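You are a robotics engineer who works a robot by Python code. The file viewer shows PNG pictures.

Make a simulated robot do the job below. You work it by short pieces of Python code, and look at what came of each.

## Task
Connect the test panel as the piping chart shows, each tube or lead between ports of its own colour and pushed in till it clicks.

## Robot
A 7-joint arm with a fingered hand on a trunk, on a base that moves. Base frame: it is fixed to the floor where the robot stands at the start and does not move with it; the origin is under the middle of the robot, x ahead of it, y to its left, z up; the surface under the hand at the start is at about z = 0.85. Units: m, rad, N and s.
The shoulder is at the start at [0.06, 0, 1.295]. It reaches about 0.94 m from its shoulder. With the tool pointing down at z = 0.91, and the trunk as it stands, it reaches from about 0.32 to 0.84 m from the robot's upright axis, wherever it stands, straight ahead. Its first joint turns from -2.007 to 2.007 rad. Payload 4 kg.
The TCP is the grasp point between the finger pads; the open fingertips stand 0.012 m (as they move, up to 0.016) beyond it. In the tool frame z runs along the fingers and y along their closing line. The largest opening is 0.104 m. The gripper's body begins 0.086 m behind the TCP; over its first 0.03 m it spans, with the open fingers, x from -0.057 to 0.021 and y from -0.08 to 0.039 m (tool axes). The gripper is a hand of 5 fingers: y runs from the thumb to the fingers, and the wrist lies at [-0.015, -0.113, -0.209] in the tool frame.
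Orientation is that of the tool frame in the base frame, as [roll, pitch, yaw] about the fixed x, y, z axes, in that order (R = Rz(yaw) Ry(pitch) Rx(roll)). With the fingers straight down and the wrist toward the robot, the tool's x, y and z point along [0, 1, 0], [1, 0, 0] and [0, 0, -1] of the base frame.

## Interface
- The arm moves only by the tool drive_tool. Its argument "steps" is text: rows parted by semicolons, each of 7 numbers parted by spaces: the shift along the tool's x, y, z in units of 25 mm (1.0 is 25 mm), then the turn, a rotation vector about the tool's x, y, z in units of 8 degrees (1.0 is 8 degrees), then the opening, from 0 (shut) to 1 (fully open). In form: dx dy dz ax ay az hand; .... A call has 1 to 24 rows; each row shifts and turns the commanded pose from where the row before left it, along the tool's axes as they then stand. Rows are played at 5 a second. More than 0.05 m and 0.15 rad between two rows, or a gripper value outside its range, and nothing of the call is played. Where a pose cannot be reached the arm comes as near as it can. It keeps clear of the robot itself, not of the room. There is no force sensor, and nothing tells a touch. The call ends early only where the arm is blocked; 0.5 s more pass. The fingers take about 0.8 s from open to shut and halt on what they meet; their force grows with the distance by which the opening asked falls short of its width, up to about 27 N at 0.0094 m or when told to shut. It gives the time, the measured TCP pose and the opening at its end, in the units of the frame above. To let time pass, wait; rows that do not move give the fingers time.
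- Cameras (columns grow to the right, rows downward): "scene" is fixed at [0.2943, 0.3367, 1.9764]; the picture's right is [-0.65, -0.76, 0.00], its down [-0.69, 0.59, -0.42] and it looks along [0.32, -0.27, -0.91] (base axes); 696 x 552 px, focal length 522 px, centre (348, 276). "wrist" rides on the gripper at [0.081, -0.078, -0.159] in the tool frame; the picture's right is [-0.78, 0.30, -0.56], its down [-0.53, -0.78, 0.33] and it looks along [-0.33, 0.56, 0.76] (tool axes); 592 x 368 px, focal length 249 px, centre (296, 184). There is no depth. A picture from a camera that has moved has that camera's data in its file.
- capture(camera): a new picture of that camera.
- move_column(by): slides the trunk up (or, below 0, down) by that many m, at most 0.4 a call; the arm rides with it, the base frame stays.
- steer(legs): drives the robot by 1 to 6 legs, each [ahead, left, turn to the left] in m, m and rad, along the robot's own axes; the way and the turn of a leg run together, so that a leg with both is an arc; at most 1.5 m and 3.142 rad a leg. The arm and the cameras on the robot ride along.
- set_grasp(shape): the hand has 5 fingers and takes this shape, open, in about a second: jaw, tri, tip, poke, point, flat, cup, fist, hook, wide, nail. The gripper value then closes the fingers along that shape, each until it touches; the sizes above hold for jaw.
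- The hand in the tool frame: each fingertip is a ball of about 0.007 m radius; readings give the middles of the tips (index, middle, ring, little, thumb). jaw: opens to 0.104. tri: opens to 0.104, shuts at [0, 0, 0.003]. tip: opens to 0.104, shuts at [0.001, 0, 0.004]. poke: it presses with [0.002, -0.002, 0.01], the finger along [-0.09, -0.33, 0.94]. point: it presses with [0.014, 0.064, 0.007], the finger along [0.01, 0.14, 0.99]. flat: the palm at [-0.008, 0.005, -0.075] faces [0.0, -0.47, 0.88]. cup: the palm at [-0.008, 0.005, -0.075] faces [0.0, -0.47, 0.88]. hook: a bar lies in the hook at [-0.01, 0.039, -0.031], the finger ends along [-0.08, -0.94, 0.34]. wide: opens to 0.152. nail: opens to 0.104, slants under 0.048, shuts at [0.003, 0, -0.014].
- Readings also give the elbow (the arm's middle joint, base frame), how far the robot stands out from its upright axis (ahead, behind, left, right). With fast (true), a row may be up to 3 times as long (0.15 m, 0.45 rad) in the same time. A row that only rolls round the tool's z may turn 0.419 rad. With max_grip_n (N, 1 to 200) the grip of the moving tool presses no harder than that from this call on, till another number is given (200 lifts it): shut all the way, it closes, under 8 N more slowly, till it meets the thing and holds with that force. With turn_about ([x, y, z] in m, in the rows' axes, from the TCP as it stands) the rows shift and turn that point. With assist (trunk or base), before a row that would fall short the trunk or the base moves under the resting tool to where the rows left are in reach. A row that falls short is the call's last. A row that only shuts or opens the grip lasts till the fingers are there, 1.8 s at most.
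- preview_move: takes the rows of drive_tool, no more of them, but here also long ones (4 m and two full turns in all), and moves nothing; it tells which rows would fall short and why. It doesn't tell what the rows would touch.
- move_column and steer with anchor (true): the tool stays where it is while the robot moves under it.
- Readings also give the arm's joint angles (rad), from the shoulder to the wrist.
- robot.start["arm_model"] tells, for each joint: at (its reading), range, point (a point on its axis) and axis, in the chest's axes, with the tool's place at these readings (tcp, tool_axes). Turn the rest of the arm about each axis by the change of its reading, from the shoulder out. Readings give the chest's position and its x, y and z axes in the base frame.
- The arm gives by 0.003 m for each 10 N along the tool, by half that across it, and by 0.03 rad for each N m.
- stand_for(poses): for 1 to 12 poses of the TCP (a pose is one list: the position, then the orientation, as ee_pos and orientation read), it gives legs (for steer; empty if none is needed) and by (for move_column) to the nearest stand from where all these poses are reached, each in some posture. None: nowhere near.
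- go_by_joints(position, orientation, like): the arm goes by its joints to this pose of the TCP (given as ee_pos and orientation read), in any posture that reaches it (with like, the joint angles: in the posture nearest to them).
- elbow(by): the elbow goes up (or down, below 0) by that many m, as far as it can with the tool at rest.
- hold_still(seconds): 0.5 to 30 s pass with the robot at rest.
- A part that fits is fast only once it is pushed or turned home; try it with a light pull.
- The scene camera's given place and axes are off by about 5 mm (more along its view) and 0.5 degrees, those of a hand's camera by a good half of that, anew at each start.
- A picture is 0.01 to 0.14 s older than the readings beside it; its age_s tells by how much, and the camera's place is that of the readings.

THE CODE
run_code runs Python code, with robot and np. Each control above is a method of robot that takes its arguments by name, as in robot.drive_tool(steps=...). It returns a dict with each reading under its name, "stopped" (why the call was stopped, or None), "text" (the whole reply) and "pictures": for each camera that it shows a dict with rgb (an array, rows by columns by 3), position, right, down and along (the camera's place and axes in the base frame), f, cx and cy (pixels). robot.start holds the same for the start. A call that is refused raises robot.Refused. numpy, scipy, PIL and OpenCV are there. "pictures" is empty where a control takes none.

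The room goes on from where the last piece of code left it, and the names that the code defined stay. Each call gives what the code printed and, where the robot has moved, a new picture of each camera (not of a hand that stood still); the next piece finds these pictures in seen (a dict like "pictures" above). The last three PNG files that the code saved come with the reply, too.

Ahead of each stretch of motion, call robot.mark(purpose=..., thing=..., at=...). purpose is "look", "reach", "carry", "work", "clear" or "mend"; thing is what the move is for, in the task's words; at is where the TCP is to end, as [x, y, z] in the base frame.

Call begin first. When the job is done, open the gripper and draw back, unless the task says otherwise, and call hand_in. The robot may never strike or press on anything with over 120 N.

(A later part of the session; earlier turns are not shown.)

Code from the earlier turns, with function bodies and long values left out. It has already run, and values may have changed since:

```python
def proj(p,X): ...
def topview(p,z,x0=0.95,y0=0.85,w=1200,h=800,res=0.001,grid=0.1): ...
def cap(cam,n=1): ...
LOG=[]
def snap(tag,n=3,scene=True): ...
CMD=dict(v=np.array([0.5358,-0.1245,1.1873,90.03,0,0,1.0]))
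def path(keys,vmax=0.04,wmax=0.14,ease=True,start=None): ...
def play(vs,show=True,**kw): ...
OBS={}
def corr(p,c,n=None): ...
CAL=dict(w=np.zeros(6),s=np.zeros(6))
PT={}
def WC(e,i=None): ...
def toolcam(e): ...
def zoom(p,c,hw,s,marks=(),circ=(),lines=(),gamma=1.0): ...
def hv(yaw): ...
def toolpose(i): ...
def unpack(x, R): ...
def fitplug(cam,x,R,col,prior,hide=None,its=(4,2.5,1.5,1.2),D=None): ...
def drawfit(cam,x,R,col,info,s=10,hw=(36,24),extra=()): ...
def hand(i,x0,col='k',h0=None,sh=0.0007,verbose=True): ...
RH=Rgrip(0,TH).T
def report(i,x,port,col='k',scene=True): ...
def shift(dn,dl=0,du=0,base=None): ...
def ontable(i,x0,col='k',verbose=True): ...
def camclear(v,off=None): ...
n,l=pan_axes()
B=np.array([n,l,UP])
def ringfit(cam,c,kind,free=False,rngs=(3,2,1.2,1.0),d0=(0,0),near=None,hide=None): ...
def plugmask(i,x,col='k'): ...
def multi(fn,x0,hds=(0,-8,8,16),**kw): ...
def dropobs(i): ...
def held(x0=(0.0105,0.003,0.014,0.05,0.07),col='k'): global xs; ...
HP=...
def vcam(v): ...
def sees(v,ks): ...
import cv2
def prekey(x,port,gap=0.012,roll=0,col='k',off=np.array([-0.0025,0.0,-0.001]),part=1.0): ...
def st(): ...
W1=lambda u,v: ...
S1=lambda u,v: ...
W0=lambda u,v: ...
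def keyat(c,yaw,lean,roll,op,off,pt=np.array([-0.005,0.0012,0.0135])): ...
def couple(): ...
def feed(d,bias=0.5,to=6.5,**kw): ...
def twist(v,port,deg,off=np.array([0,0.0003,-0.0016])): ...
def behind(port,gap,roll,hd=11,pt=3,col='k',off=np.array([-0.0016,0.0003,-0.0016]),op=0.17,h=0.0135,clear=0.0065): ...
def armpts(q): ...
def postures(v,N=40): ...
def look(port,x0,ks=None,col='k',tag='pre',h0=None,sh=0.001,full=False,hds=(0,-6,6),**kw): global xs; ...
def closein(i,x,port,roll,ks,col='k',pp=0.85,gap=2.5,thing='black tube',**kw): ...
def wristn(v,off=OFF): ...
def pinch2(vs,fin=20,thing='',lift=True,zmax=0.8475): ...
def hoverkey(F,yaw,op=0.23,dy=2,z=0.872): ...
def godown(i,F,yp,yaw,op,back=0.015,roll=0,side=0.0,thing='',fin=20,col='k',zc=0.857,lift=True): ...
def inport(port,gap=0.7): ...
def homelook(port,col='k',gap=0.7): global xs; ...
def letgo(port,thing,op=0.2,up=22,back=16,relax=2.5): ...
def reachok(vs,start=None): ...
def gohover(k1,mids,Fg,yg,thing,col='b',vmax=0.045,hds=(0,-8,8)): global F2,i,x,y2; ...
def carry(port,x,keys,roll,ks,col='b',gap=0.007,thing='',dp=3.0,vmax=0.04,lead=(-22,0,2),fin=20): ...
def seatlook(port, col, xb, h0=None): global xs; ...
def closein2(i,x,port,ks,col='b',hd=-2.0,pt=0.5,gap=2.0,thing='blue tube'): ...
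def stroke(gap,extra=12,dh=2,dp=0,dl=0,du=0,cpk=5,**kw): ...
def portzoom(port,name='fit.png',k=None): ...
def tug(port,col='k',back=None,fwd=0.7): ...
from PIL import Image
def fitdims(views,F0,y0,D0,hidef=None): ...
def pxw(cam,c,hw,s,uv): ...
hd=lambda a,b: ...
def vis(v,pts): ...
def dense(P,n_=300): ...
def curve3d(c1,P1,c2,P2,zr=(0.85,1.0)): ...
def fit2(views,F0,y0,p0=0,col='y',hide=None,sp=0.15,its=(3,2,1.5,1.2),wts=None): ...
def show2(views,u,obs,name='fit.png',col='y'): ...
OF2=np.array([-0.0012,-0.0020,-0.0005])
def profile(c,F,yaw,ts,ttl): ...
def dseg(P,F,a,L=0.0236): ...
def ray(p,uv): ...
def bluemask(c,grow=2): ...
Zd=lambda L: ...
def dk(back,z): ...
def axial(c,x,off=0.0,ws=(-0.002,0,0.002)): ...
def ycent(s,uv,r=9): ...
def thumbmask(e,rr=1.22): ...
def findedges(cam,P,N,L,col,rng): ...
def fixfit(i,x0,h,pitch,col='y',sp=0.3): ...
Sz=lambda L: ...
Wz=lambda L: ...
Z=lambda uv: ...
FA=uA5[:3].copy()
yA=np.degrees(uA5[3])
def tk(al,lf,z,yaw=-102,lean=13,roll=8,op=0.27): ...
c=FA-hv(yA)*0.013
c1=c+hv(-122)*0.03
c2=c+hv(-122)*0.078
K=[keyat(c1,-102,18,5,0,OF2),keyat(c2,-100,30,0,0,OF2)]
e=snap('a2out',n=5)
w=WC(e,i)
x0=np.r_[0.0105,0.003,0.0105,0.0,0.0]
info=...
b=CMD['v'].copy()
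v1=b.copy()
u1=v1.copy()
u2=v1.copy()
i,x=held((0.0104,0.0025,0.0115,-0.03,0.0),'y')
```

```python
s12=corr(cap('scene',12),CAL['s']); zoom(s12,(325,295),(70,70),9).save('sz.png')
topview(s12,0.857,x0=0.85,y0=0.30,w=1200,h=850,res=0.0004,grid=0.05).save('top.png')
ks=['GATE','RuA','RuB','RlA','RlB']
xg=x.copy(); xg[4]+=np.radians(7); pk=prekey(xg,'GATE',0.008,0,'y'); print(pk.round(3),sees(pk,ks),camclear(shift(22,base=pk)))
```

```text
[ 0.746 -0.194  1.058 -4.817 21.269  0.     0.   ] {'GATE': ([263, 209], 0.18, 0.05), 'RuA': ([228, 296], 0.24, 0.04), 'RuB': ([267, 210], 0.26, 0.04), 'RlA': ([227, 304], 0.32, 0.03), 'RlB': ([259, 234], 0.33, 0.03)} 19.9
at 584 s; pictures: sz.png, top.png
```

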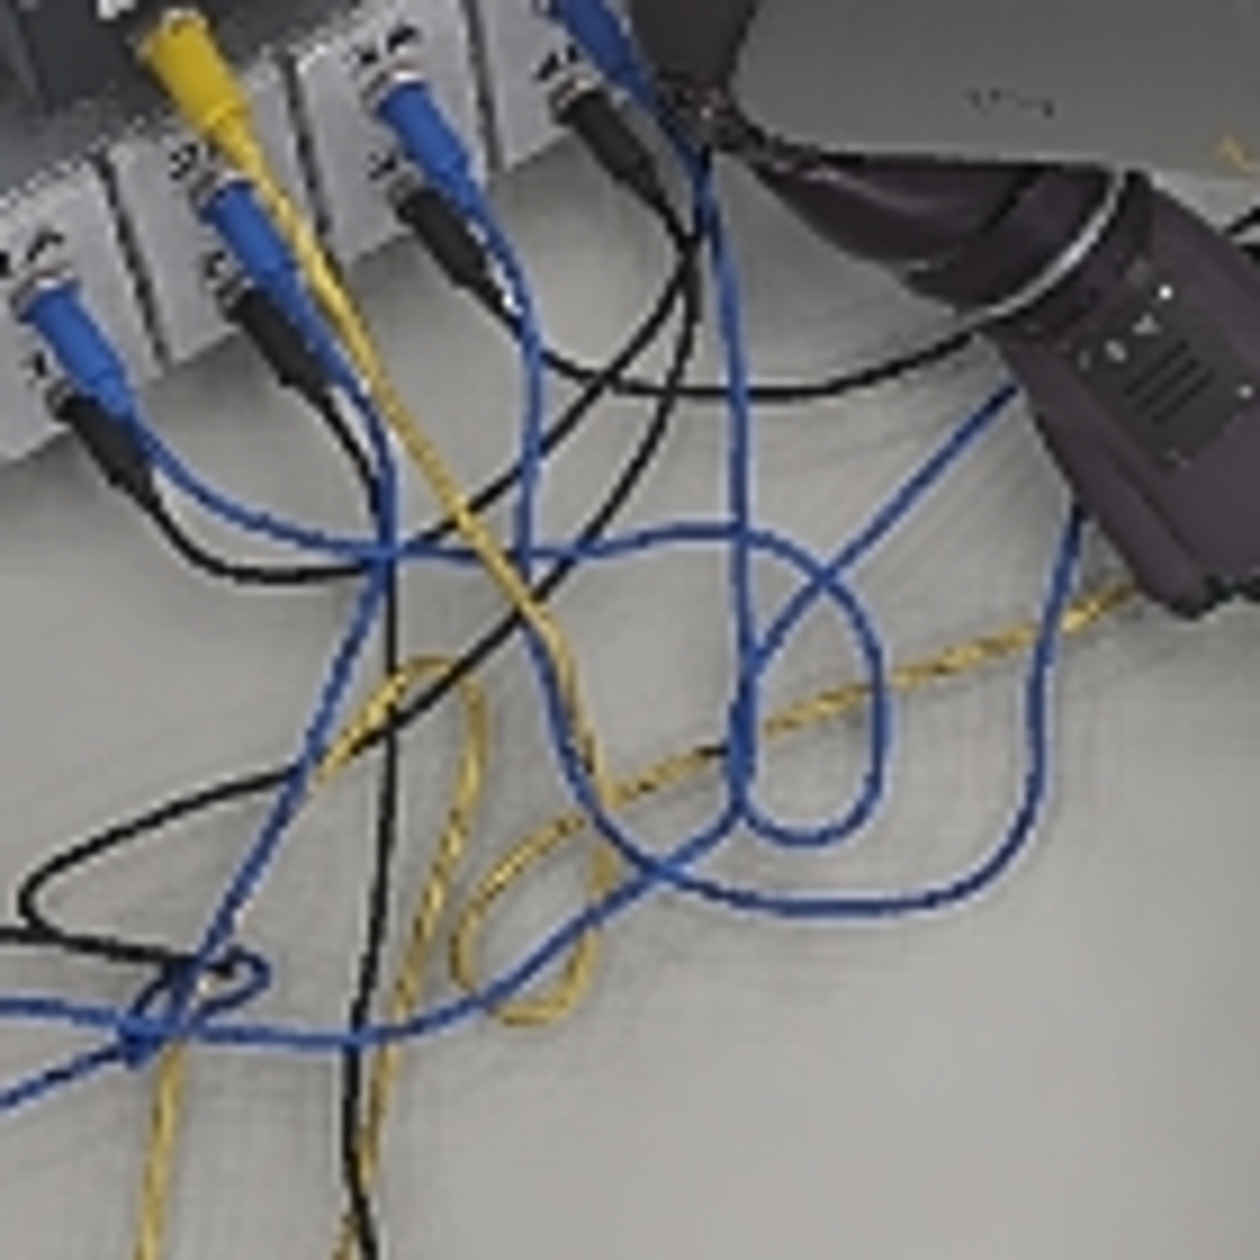

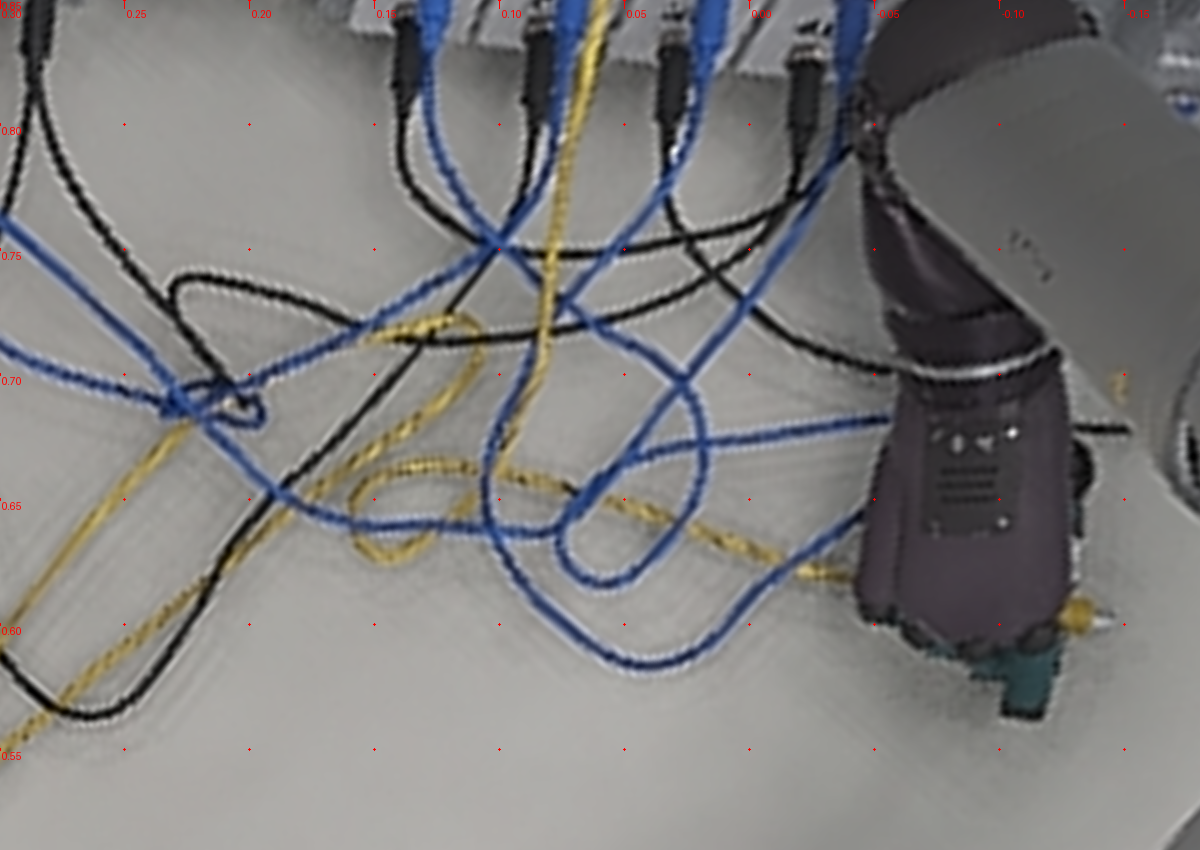

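```python
keys=[[0.607,-0.122,0.90,-93,30,0,0],[0.645,-0.15,1.0,-50,27,0,0],[0.69,-0.18,1.055,-14,23,0,0]]
i,x,d=carry('GATE',x,keys,0,ks,'y',gap=0.010,thing='yellow lead, plug for GATE',dp=6,vmax=0.028,lead=(-18,0,2))
```

```text
camera room 20.3 wrist 0.726 q [ 0.82  0.81  0.62  1.55  1.65 -0.87 -0.78]
t 587.6 pos [ 0.7428 -0.1949  1.0551] err mm [-1.3 -1.3 -2.4] deg [ 0.11  0.26 -0.14] open 0.0056 q [ 0.89  0.85  0.74  1.55  1.59 -0.94 -0.78] elb [0.3664, -0.0877, 1.435] chest [0.141, 0.119, 1.2045]
fit [10.6 -0.8  5.7] [-3.6  3. ] {'end': (5, 0.08), 'body': (20, 0.11), 'front': (6, -0.14), 'tip': (16, -0.3), 'rim': (5, 0.02), 'rear': (3, 0.1)}
resid {'GATE': [0.5, -0.1], 'RuB': [-0.3, 0.2], 'RlB': [-0.2, -0.0]} nz [ 0.6  0.1  0.1  0.3  0.4 -0.1]
tip end - hole (in, left, up) mm [-10.6  -2.3  -4.7]  heading/pitch deg [-2.5 -4.9]
 with own rim: [-10.6  -2.5  -4.7]
 tips [[-4.2, -9.4, 12.7], [-4.9, 12.8, 14.1]] height at pinch 4.9 op 0.0056 lag [-1.1 -1.5 -2.4]
at 588 s; pictures: scene, wrist, fit.png
```

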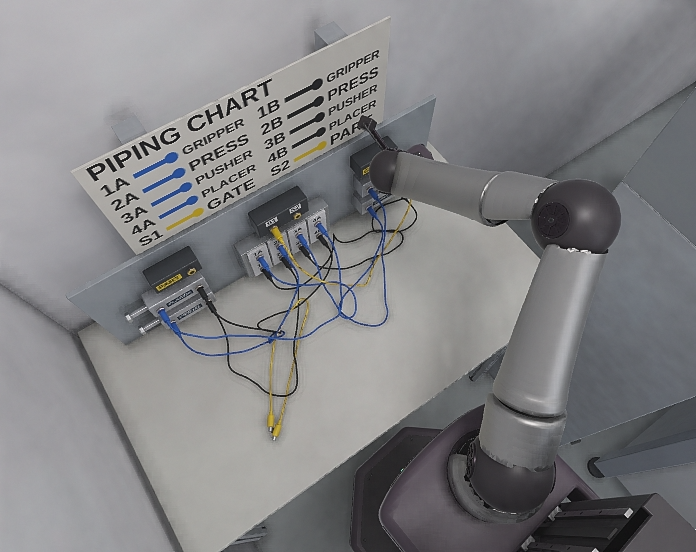

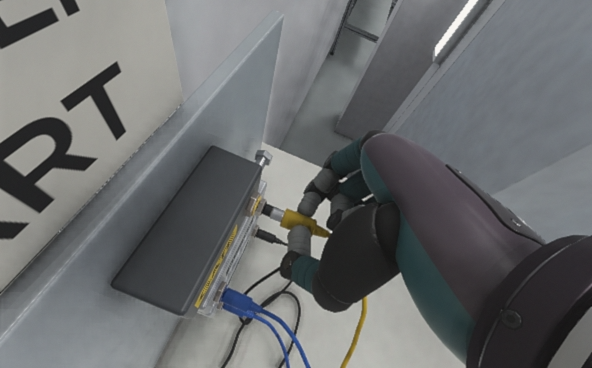

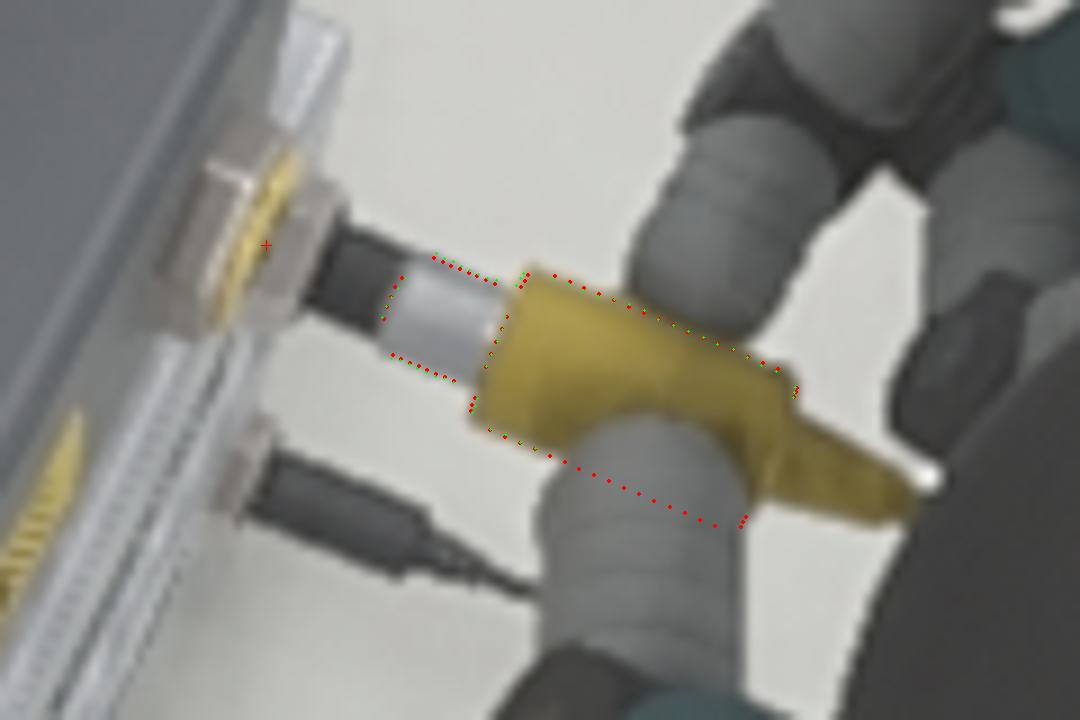

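```python
x,info=fixfit(i,np.r_[0.0104,0.001,0.010,-0.06,0.06],0.0090,4,sp=2); report(i,x,'GATE','y',False); xs=x.copy(); xs[2]=x[2]-0.0105*np.sin(x[4]); xk=x.copy()
i,x_,d_=closein2(i,x,'GATE',ks,'y',hd=-2,pt=0.5,thing='yellow lead',gap=2.5)
x,info=fixfit(i,xk,0.0090,4,sp=2); d,_,_=report(i,x,'GATE','y',False); p,R=toolpose(i)
drawfit(toolcam(LOG[i]),x,RH,'y',info,s=12,hw=(44,30),extra=[R.T@(PT['GATE']-p)]).save('fit.png')
```

```text
[10.   1.1  9.6] [-4.6  2.4] {'end': (5, 0.26), 'body': (20, 0.19), 'front': (6, -0.2), 'tip': (16, -0.19), 'rim': (5, 0.02), 'rear': (3, 1.1)}
tip end - hole (in, left, up) mm [-10.6  -0.6  -0.9]  heading/pitch deg [-3.4 -5.5]
[ 0.753  -0.1944  1.0562 -3.4129 28.2566  0.      0.    ] camera room 40.7
fit [10.8 -0.5  6.4] [-1.7  4.9] {'body': (20, 0.12), 'front': (6, -0.02), 'tip': (5, -0.49), 'rim': (5, -0.01), 'rear': (3, -0.0)}
resid {'GATE': [0.2, 0.1], 'RlB': [-0.1, -0.1]} nz [ 1.2  0.1  0.2 -0.2 -0.2 -0. ]
tip end - hole (in, left, up) mm [-1.6 -1.1 -2.1]  heading/pitch deg [1.1 2.9]
 with own rim: [-1.6 -1.1 -2.1]
 tips [[-4.2, -9.4, 12.7], [-4.9, 12.8, 14.1]] height at pinch 5.0 op 0.0056 lag [-1.1 -2.  -2.2]
[10.3  1.4 10. ] [-2.2  4.2] {'body': (20, 0.19), 'front': (6, 0.06), 'tip': (4, -0.25), 'rim': (5, 0.08), 'rear': (3, 0.84)}
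tip end - hole (in, left, up) mm [-2.   0.6  1.5]  heading/pitch deg [0.5 2.2]
at 588 s; pictures: scene, wrist, fit.png
```

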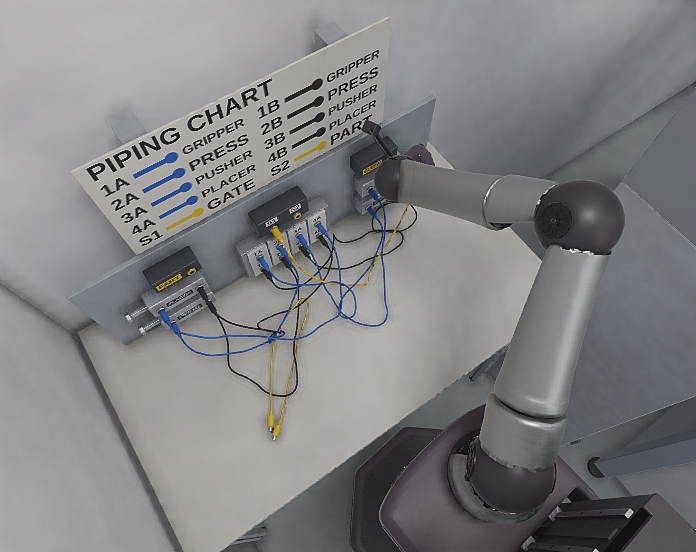

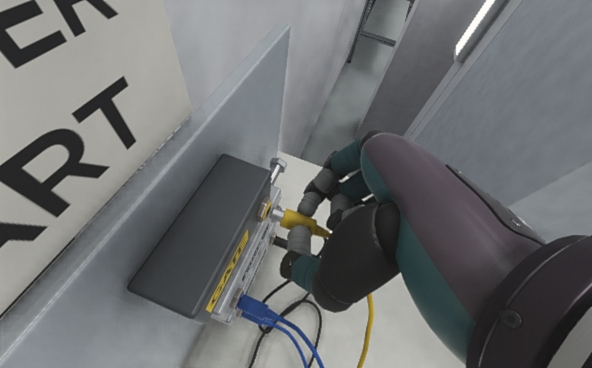

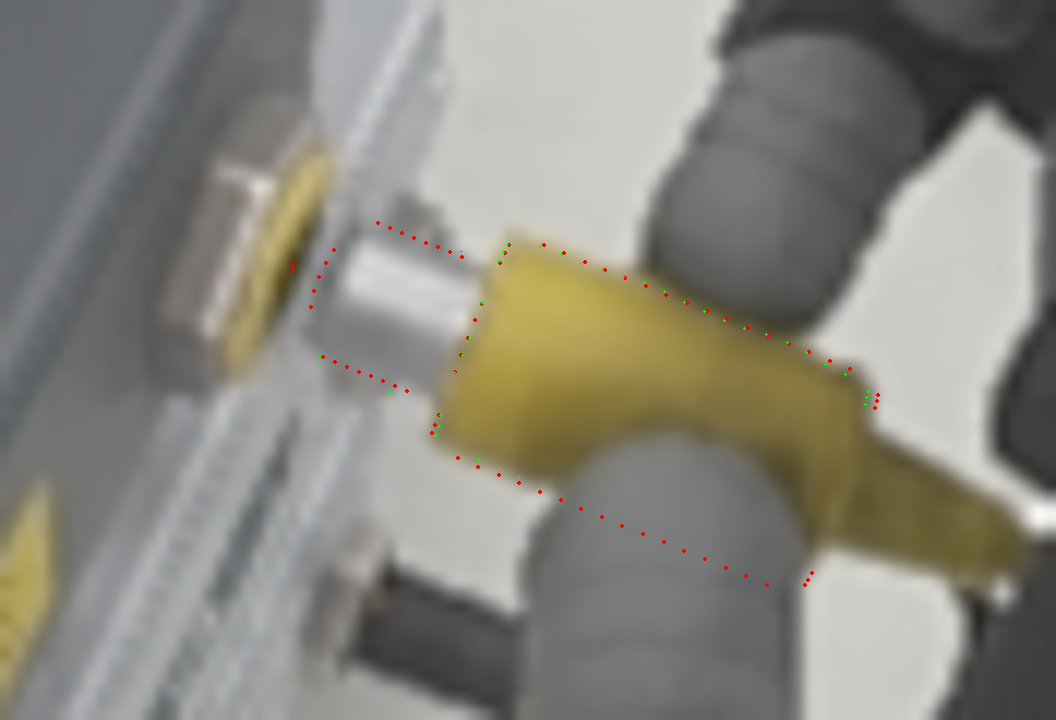

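```python
for port in ('GATE','PART'):
    out=[]
    for k,e_ in enumerate(LOG):
        if e_.get('w') is None: continue
        c=WC(e_,k); dd=PT[port]-c['position']; r_=np.linalg.norm(dd); uv=proj(c,PT[port])
        if dd@c['along']>0.03 and r_<0.42 and 10<uv[0]<582 and 10<uv[1]<358 and dd@n/r_>0.09 and cv2.pointPolygonTest(HP,(float(uv[0]),float(uv[1])),True)<-8:
            out.append((k,e_['tag'],round(r_,2),round(dd@n/r_,2),uv.round().astype(int).tolist(),(k,'w',port) in OBS))
    print(port); [print('  ',o) for o in out]
```

```text
GATE
   (3, 'hover0', np.float64(0.33), np.float64(0.75), [420, 41], True)
   (104, 'clearRlB', np.float64(0.15), np.float64(0.66), [216, 62], True)
   (110, 'preRuB', np.float64(0.1), np.float64(0.3), [213, 198], True)
   (111, 'preRuB', np.float64(0.1), np.float64(0.22), [249, 173], True)
   (112, 'inRuB', np.float64(0.1), np.float64(0.17), [260, 176], False)
   (113, 'preRuB', np.float64(0.1), np.float64(0.21), [252, 173], True)
   (114, 'inRuB', np.float64(0.1), np.float64(0.18), [261, 173], False)
   (115, 'inRuB', np.float64(0.1), np.float64(0.18), [258, 178], False)
   (116, 'inRuB', np.float64(0.1), np.float64(0.15), [267, 177], False)
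   (117, 'inRuB', np.float64(0.1), np.float64(0.1), [277, 181], False)
   (119, 'inRuB', np.float64(0.09), np.float64(0.12), [265, 173], False)
   (120, 'inRuB', np.float64(0.1), np.float64(0.09), [272, 177], False)
   (128, 'inRuB', np.float64(0.1), np.float64(0.15), [227, 252], False)
   (129, 'inRuB', np.float64(0.09), np.float64(0.1), [241, 258], False)
   (130, 'inRuB', np.float64(0.09), np.float64(0.09), [243, 256], False)
   (255, 'preRuA', np.float64(0.15), np.float64(0.11), [290, 76], False)
   (256, 'preRuA', np.float64(0.15), np.float64(0.11), [301, 74], False)
   (291, 'preGATE', np.float64(0.18), np.float64(0.09), [258, 206], True)
   (292, 'preGATE', np.float64(0.18), np.float64(0.15), [268, 211], True)
PART
   (173, 'preLuB', np.float64(0.12), np.float64(0.27), [259, 116], False)
   (174, 'inLuB', np.float64(0.12), np.float64(0.15), [288, 124], False)
   (240, 'preLuA', np.float64(0.19), np.float64(0.13), [310, 35], False)
at 588 s; pictures: none, as the robot has not moved
```

```python
xs=x.copy(); xs[2]=x[2]-0.0105*np.sin(x[4])
feed(np.array([-2.0,0.45,1.15])*1e-3,bias=0.0,to=4.5,show=False); st(); e=snap('inGATE'); i=len(LOG)-1
x,info=fixfit(i,x,0.0090,4,sp=2); d,_,_=report(i,x,'GATE','y',False); portzoom('GATE','pz.png')
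```

```text
lag [-2.1 -1.9 -0.9] pos [ 773.9 -114.5 1053.8] tips [[-4.2, -9.4, 12.7], [-4.9, 12.8, 14.1]] op 0.0056
[10.1  1.3 10.2] [-2.6  4.9] {'end': (5, -0.07), 'body': (20, 0.2), 'front': (6, 0.01), 'tip': (8, -0.02), 'rim': (5, 0.11), 'rear': (3, 1.19)}
tip end - hole (in, left, up) mm [ 4.5 -0.3 -0.9]  heading/pitch deg [0.2 2.9]
at 589 s; pictures: scene, wrist, pz.png
```

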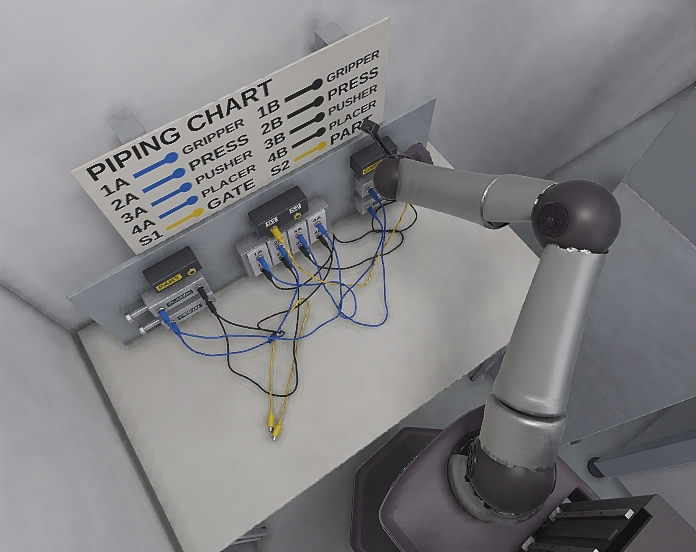

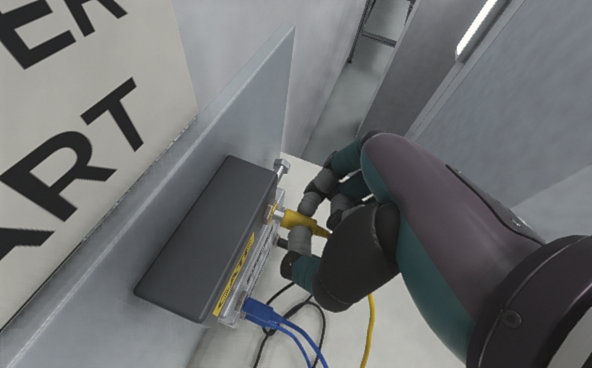

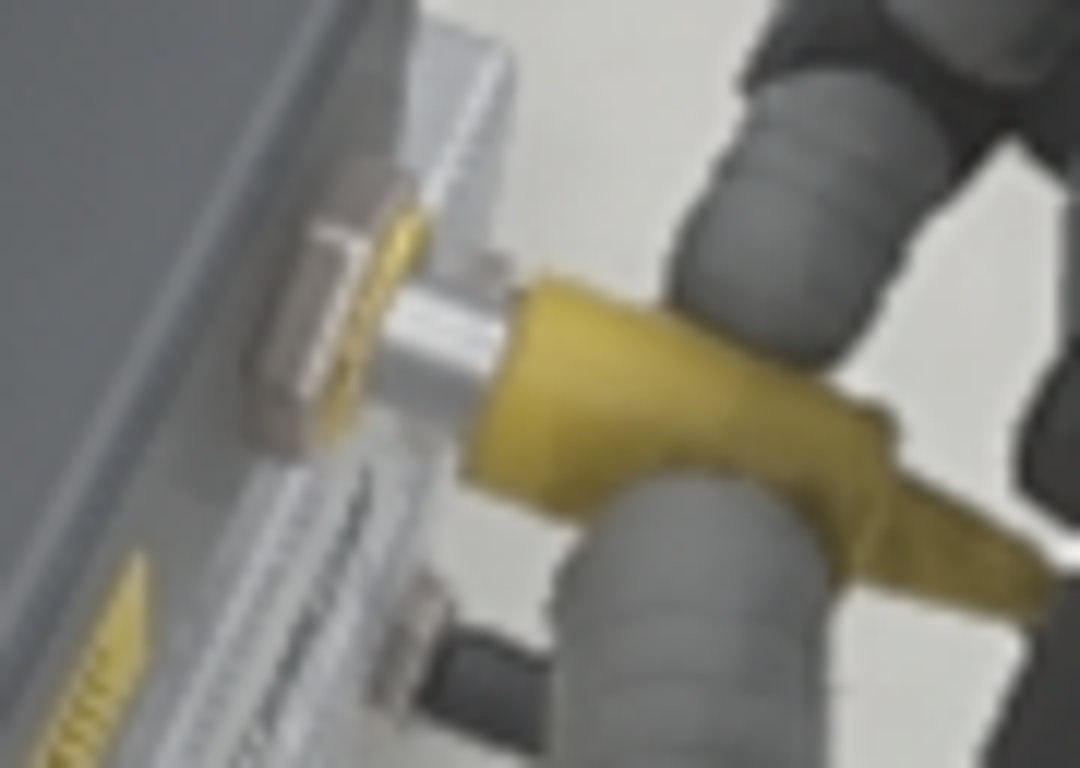

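```python
ims=[]
for k in (i-1,i):
    dropobs(k) if k==i else None
    c=WC(LOG[k],k); xx,inf=ringfit(c,PT['GATE'],'yel',rngs=(4,3,2,1.2,1),hide=plugmask(k,x,'y')); print(k,xx,inf and (inf['n'],inf['rms']))
    p,R=toolpose(k); F,a=unpack(x,RH); ims.append(zoom(c,(275,214),(30,24),12,marks=[PT['GATE'],p+R@F,p+R@(F+a*0.00994)],gamma=0.8))
W=Image.new('RGB',(1440,576)); [W.paste(im,(720*k,0)) for k,im in enumerate(ims)]; W.save('cmp.png')
```

```text
292 [-0.1843 -0.1001  6.9918  1.2858] (28, 0.14946450370136985)
293 [-2.8525 -0.1484  7.4729  1.299 ] (20, 0.2122170605034066)
at 589 s; pictures: cmp.png
```

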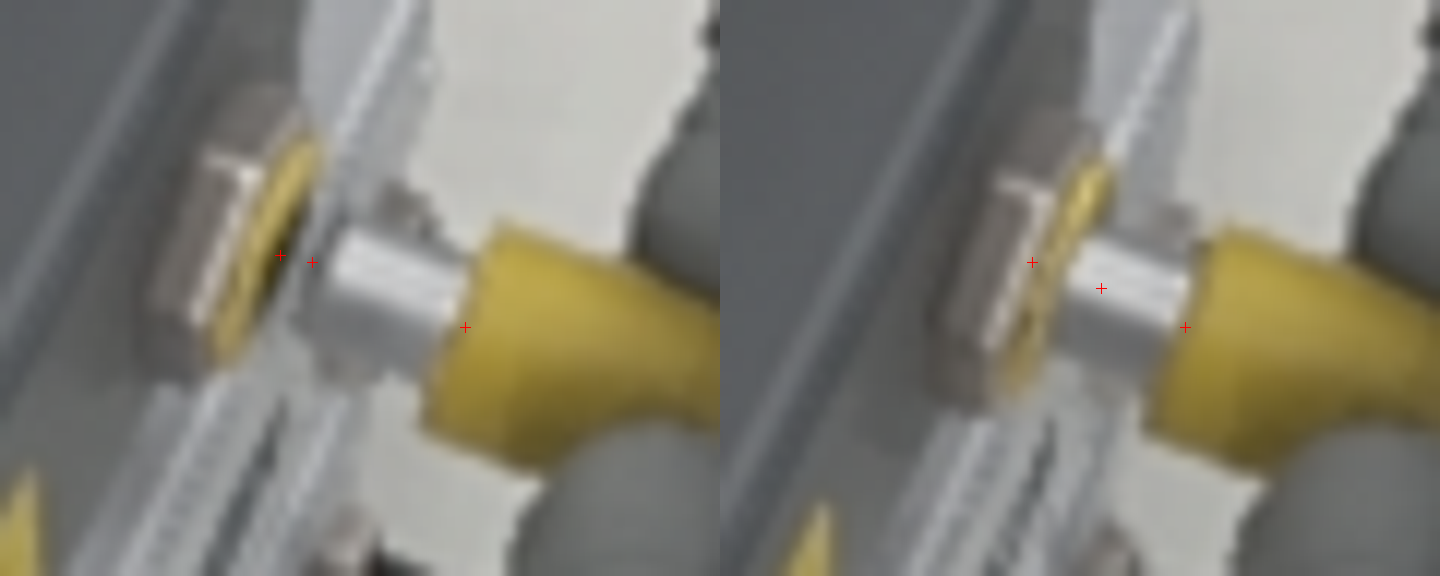

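```python
xb=x.copy(); h0=xs[2]
stroke(7.5,11,dh=2,dp=0,dl=0.6,du=0.2,cpk=5.0,max_grip_n=23); e=snap('inGATE'); i=len(LOG)-1; portzoom('GATE','pz.png')
try: i,x,d=seatlook('GATE','y',xb,h0)
except Exception as ex: print(ex)
```

```text
lag [-12.4  -3.5  -2.2] pos [ 782.1 -115.1 1051. ] tips [[-3.0, -9.1, 14.1], [-11.6, 12.0, 11.4]] op 0.006
in hand [ 3.  -3.2  0.4] [3.7 5.2] {'body': 19, 'front': 6, 'tip': 3, 'rim': 5, 'rear': 3} tips [[-3.0, -9.1, 14.1], [-11.6, 12.0, 11.4]] lag [-12.4  -3.5  -2.2] op 0.006
tip end - hole (in, left, up) mm [  5.1  -4.6 -11. ]  heading/pitch deg [4.1 3.4]
body gap mm 4.8
at 591 s; pictures: scene, wrist, pz.png, fit.png
```

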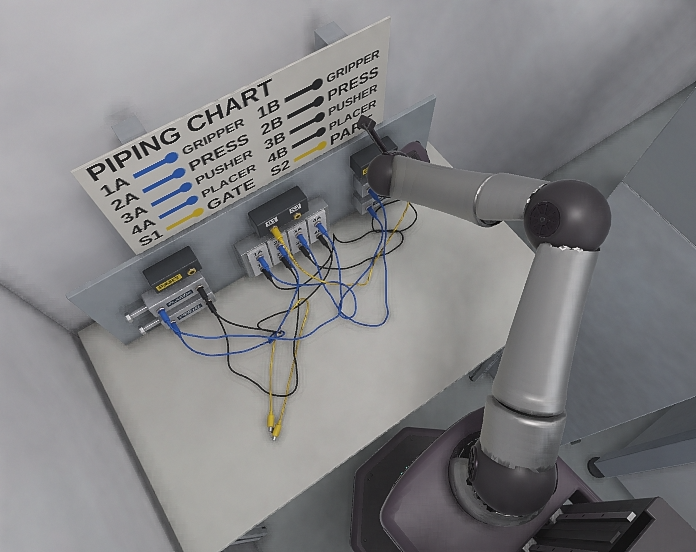

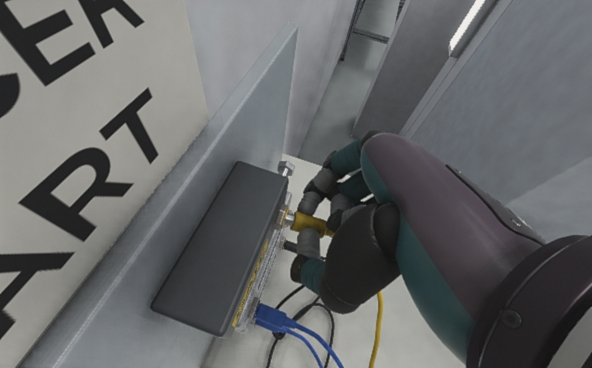

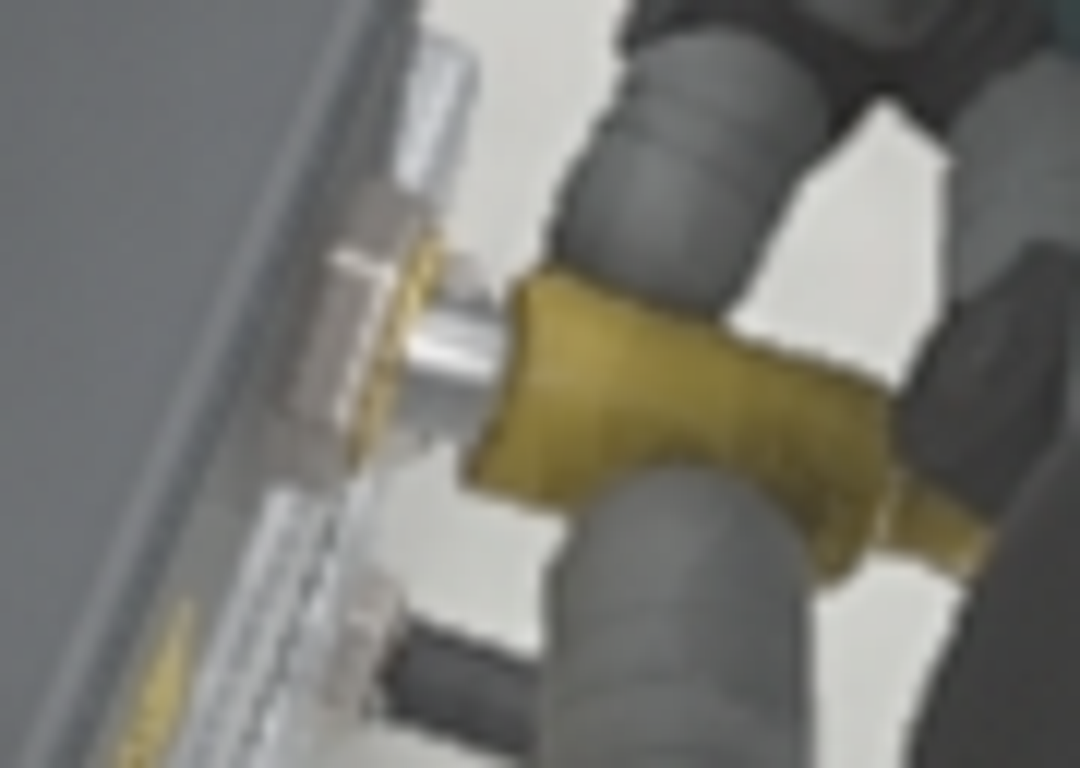

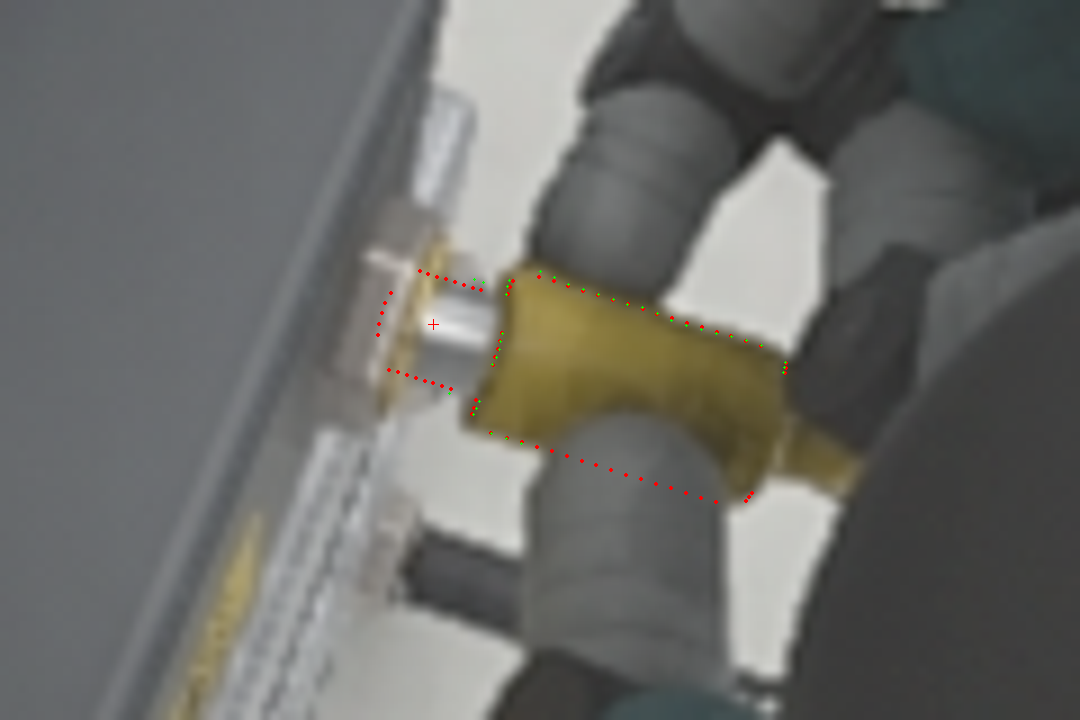

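```python
def holefit(i,port,g0,h0=3,p0=10,col='y',show=True):
    e=LOG[i]; c=WC(e,i); xx,inf=ringfit(c,PT[port],'yel' if col=='y' else 'blue',rngs=(4,3,2,1.2,1),hide=lambda uv:(np.atleast_2d(uv)-proj(c,PT[port]-0.002*n))@(proj(c,PT[port]-0.005*n)-proj(c,PT[port]))>0)
    P=PT[port].copy()
    if xx is not None:
        print('ring off px',xx[:2].round(1),inf['n'],round(inf['rms'],2)); r_=ray(c,proj(c,P)+xx[:2]); P=c['position']+r_*np.linalg.norm(P-c['position'])
    Pb=B@P
    def pr(u):
        F,a=unpack(u,np.eye(3)); t=(Pb[0]+0.001-F[0])/a[0]; q=F+t*a-Pb
        return list(np.ones(4)*q[2]/0.0005)+[q[1]/0.001,u[4]/0.5]
    tm=thumbmask(e); u0=proj(c,P); dn=proj(c,P-0.005*n)-u0; dn/=np.linalg.norm(dn)
    hide=lambda uv: tm(uv)|((uv-u0)@dn<2)
    u=np.r_[Pb-np.array([g0*1e-3,g0*1e-3*np.radians(h0),g0*1e-3*np.radians(p0)]),np.radians([h0,p0])]
    u,info=fitplug(c,u,B.T,col,pr,hide,its=(4,3,2,1.5,1.2))
    print('gap',round((Pb-u[:3])[0]*1e3,1),'front off',((u[:3]-Pb)[1:]*1e3).round(1),'heading/pitch',np.degrees(u[3:]).round(1),{str(k):v for k,v in info['res'].items()})
    p,R=toolpose(i); F,a=unpack(u,B.T); M=R@RH; print('in hand',(M.T@(F-p)*1e3).round(1),'tips',(e['tips'][[0,4]]@RH*1e3).round(1).tolist(),'pinch off axis (l,z)',((B@(p+R@e['tips'][[0,4]].mean(0)-P))[1:]*1e3).round(1))
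    if show: drawfit(c,u,B.T,col,info,s=12,hw=(44,30),extra=[P]).save('fit.png')
    return u
u=holefit(i-2,'GATE',7.5,0,3); u=holefit(i,'GATE',6.5,4,12)
```

```text
ring off px [-3.  -0.3] 43 0.37
gap 7.2 front off [-0.9 -1. ] heading/pitch [1.7 6.1] {'body': (20, 0.16), 'front': (6, 0.24), 'tip': (7, -0.02), 'rim': (5, 0.01), 'rear': (3, 0.91)}
in hand [10.3  1.5 10.5] tips [[-4.2, -9.4, 12.7], [-4.9, 12.8, 14.1]] pinch off axis (l,z) [-1.3  2.4]
ring off px [-1.2  0.8] 35 0.22
gap 5.8 front off [-0.9 -0.6] heading/pitch [3.6 4.5] {'body': (18, 0.17), 'front': (6, 0.03), 'tip': (5, -0.12), 'rim': (5, 0.01)}
in hand [ 2.4  2.  11.1] tips [[-3.0, -9.1, 14.1], [-11.6, 12.0, 11.4]] pinch off axis (l,z) [-1.5  1.4]
at 591 s; pictures: fit.png
```

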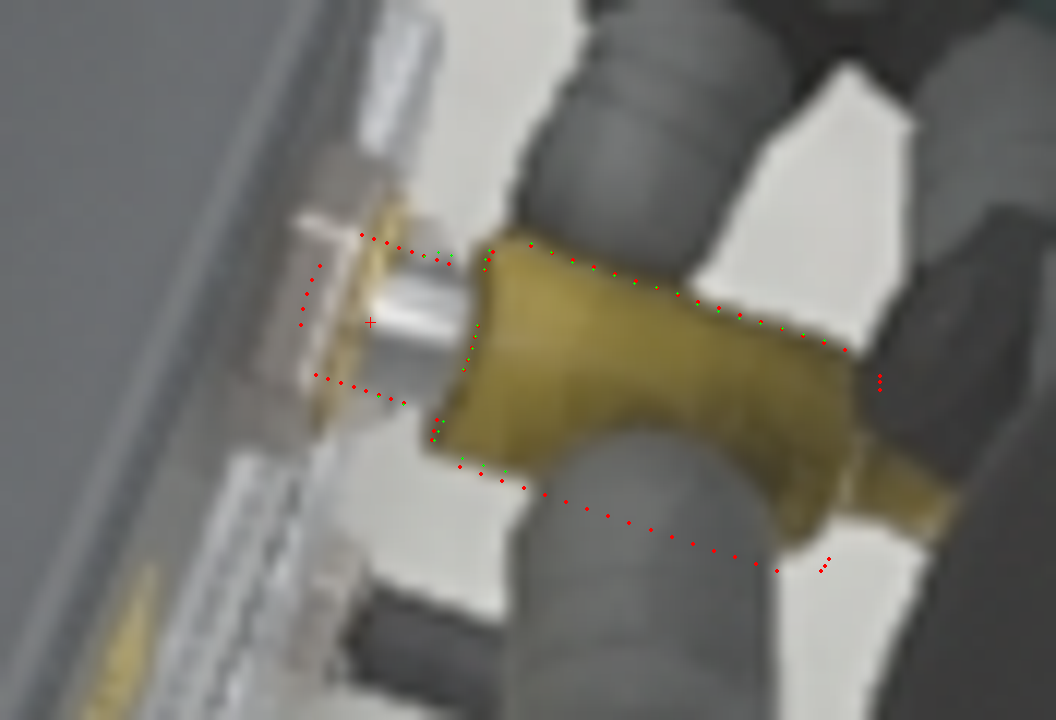

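```python
robot.mark(purpose='mend',thing='yellow lead into port GATE',at=[float(a) for a in shift(0,1.8,4.5)[:3]])
play([shift(-3.5,0.8,2.0),shift(-5,1.8,4.5)],show=False); st(); e=snap('inGATE'); i=len(LOG)-1; u=holefit(i,'GATE',5,1,3); portzoom('GATE','pz.png')
```

```text
lag [-7.6 -4.  -4.9] pos [ 781.9 -113.8 1052.8] tips [[-2.8, -9.7, 12.9], [-11.6, 12.0, 11.4]] op 0.0058
ring off px [-0.5 -0.6] 25 0.23
gap 5.5 front off [-1.1 -0.4] heading/pitch [3.9 3.7] {'body': (19, 0.1), 'front': (6, 0.07), 'tip': (4, -0.85), 'rim': (5, -0.02)}
in hand [ 2.8  1.9 10.8] tips [[-2.8, -9.7, 12.9], [-11.6, 12.0, 11.4]] pinch off axis (l,z) [-1.9  1.3]
at 592 s; pictures: scene, wrist, fit.png, pz.png
```

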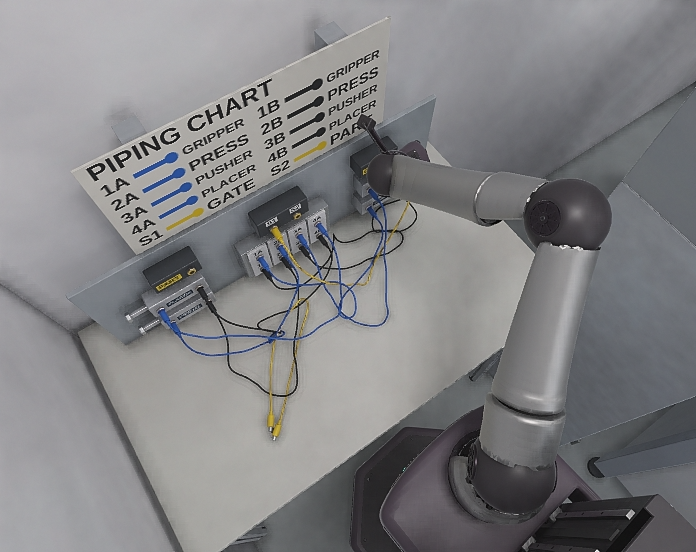

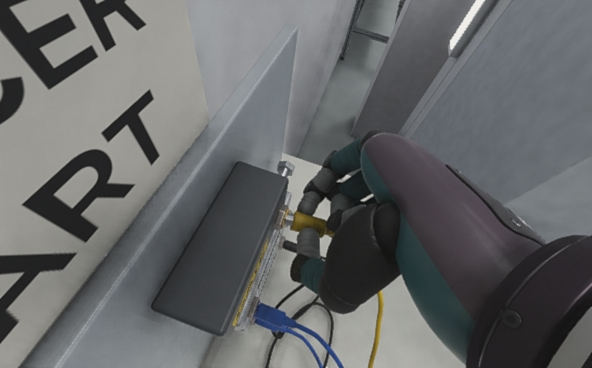

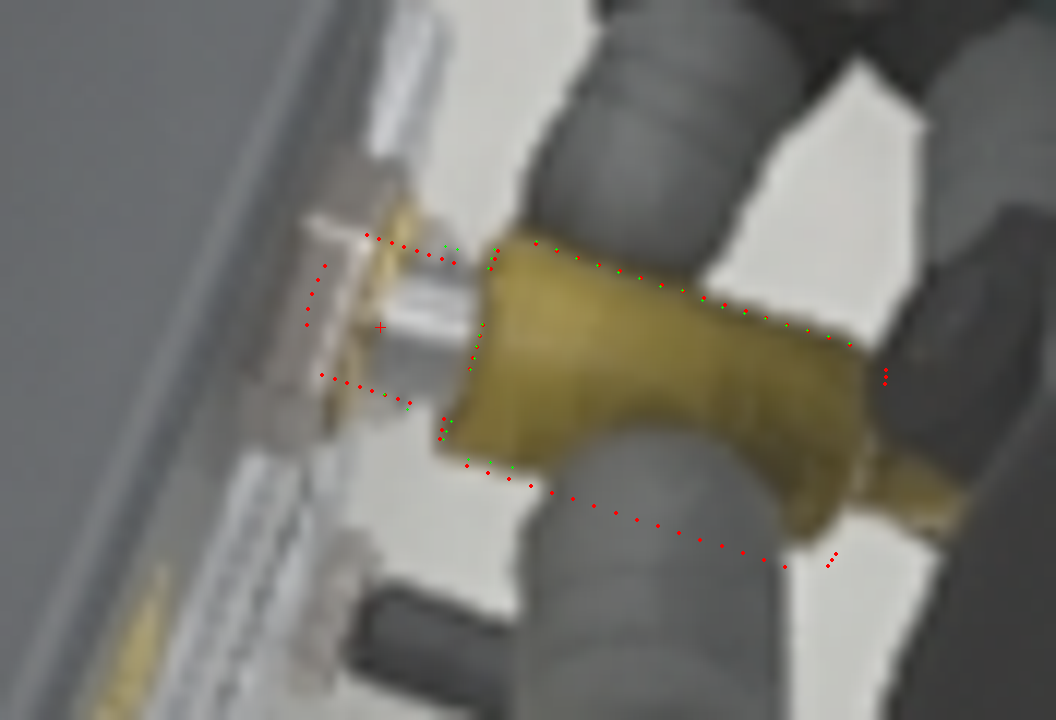

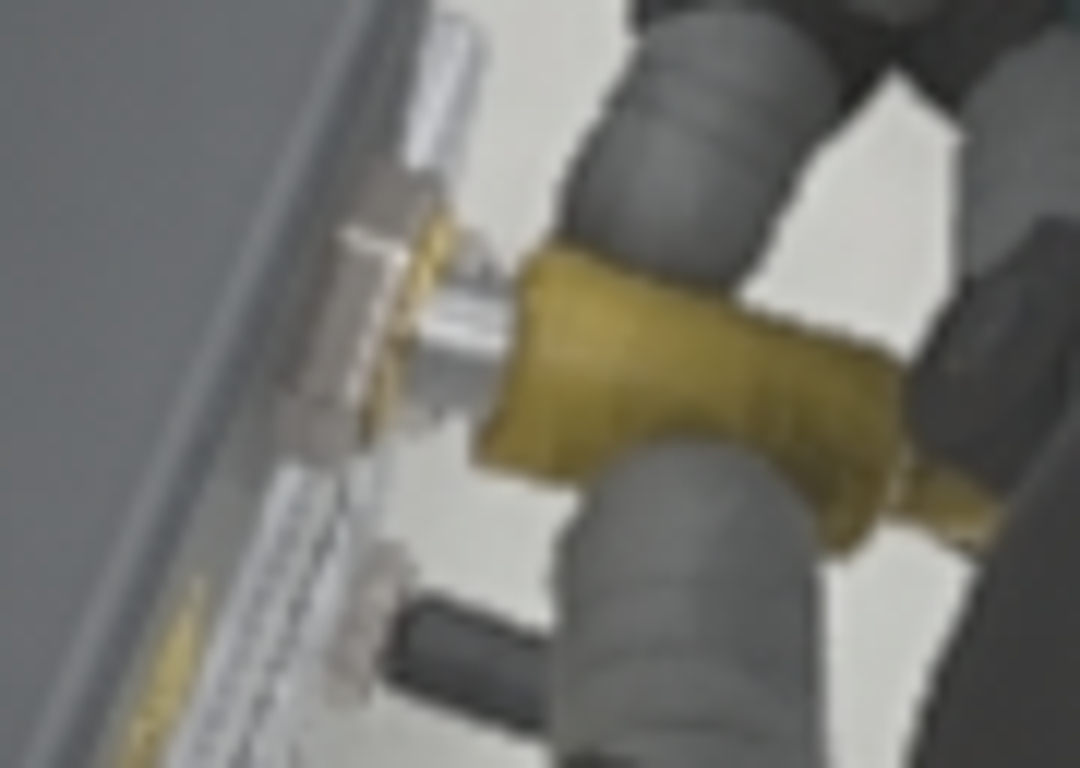

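```python
play([shift(-3.5,0,0.5),shift(-6.0,-0.4,0.6)],show=False); st(); e=snap('inGATE'); i=len(LOG)-1; u=holefit(i,'GATE',5,1,3); portzoom('GATE','pz.png')
```

```text
lag [-1.9 -5.  -4.6] pos [ 781.5 -115.2 1053.7] tips [[-2.8, -9.7, 12.9], [-9.4, 12.6, 13.4]] op 0.0052
ring off px [ 0.1 -0.1] 28 0.27
gap 5.4 front off [-0.7 -0.4] heading/pitch [2.4 2.9] {'body': (18, 0.1), 'front': (6, 0.13), 'tip': (3, 0.23), 'rim': (5, 0.01), 'rear': (3, 0.03)}
in hand [ 3.9  1.7 10.8] tips [[-2.8, -9.7, 12.9], [-9.4, 12.6, 13.4]] pinch off axis (l,z) [-1.1  2.3]
at 592 s; pictures: scene, wrist, fit.png, pz.png
```

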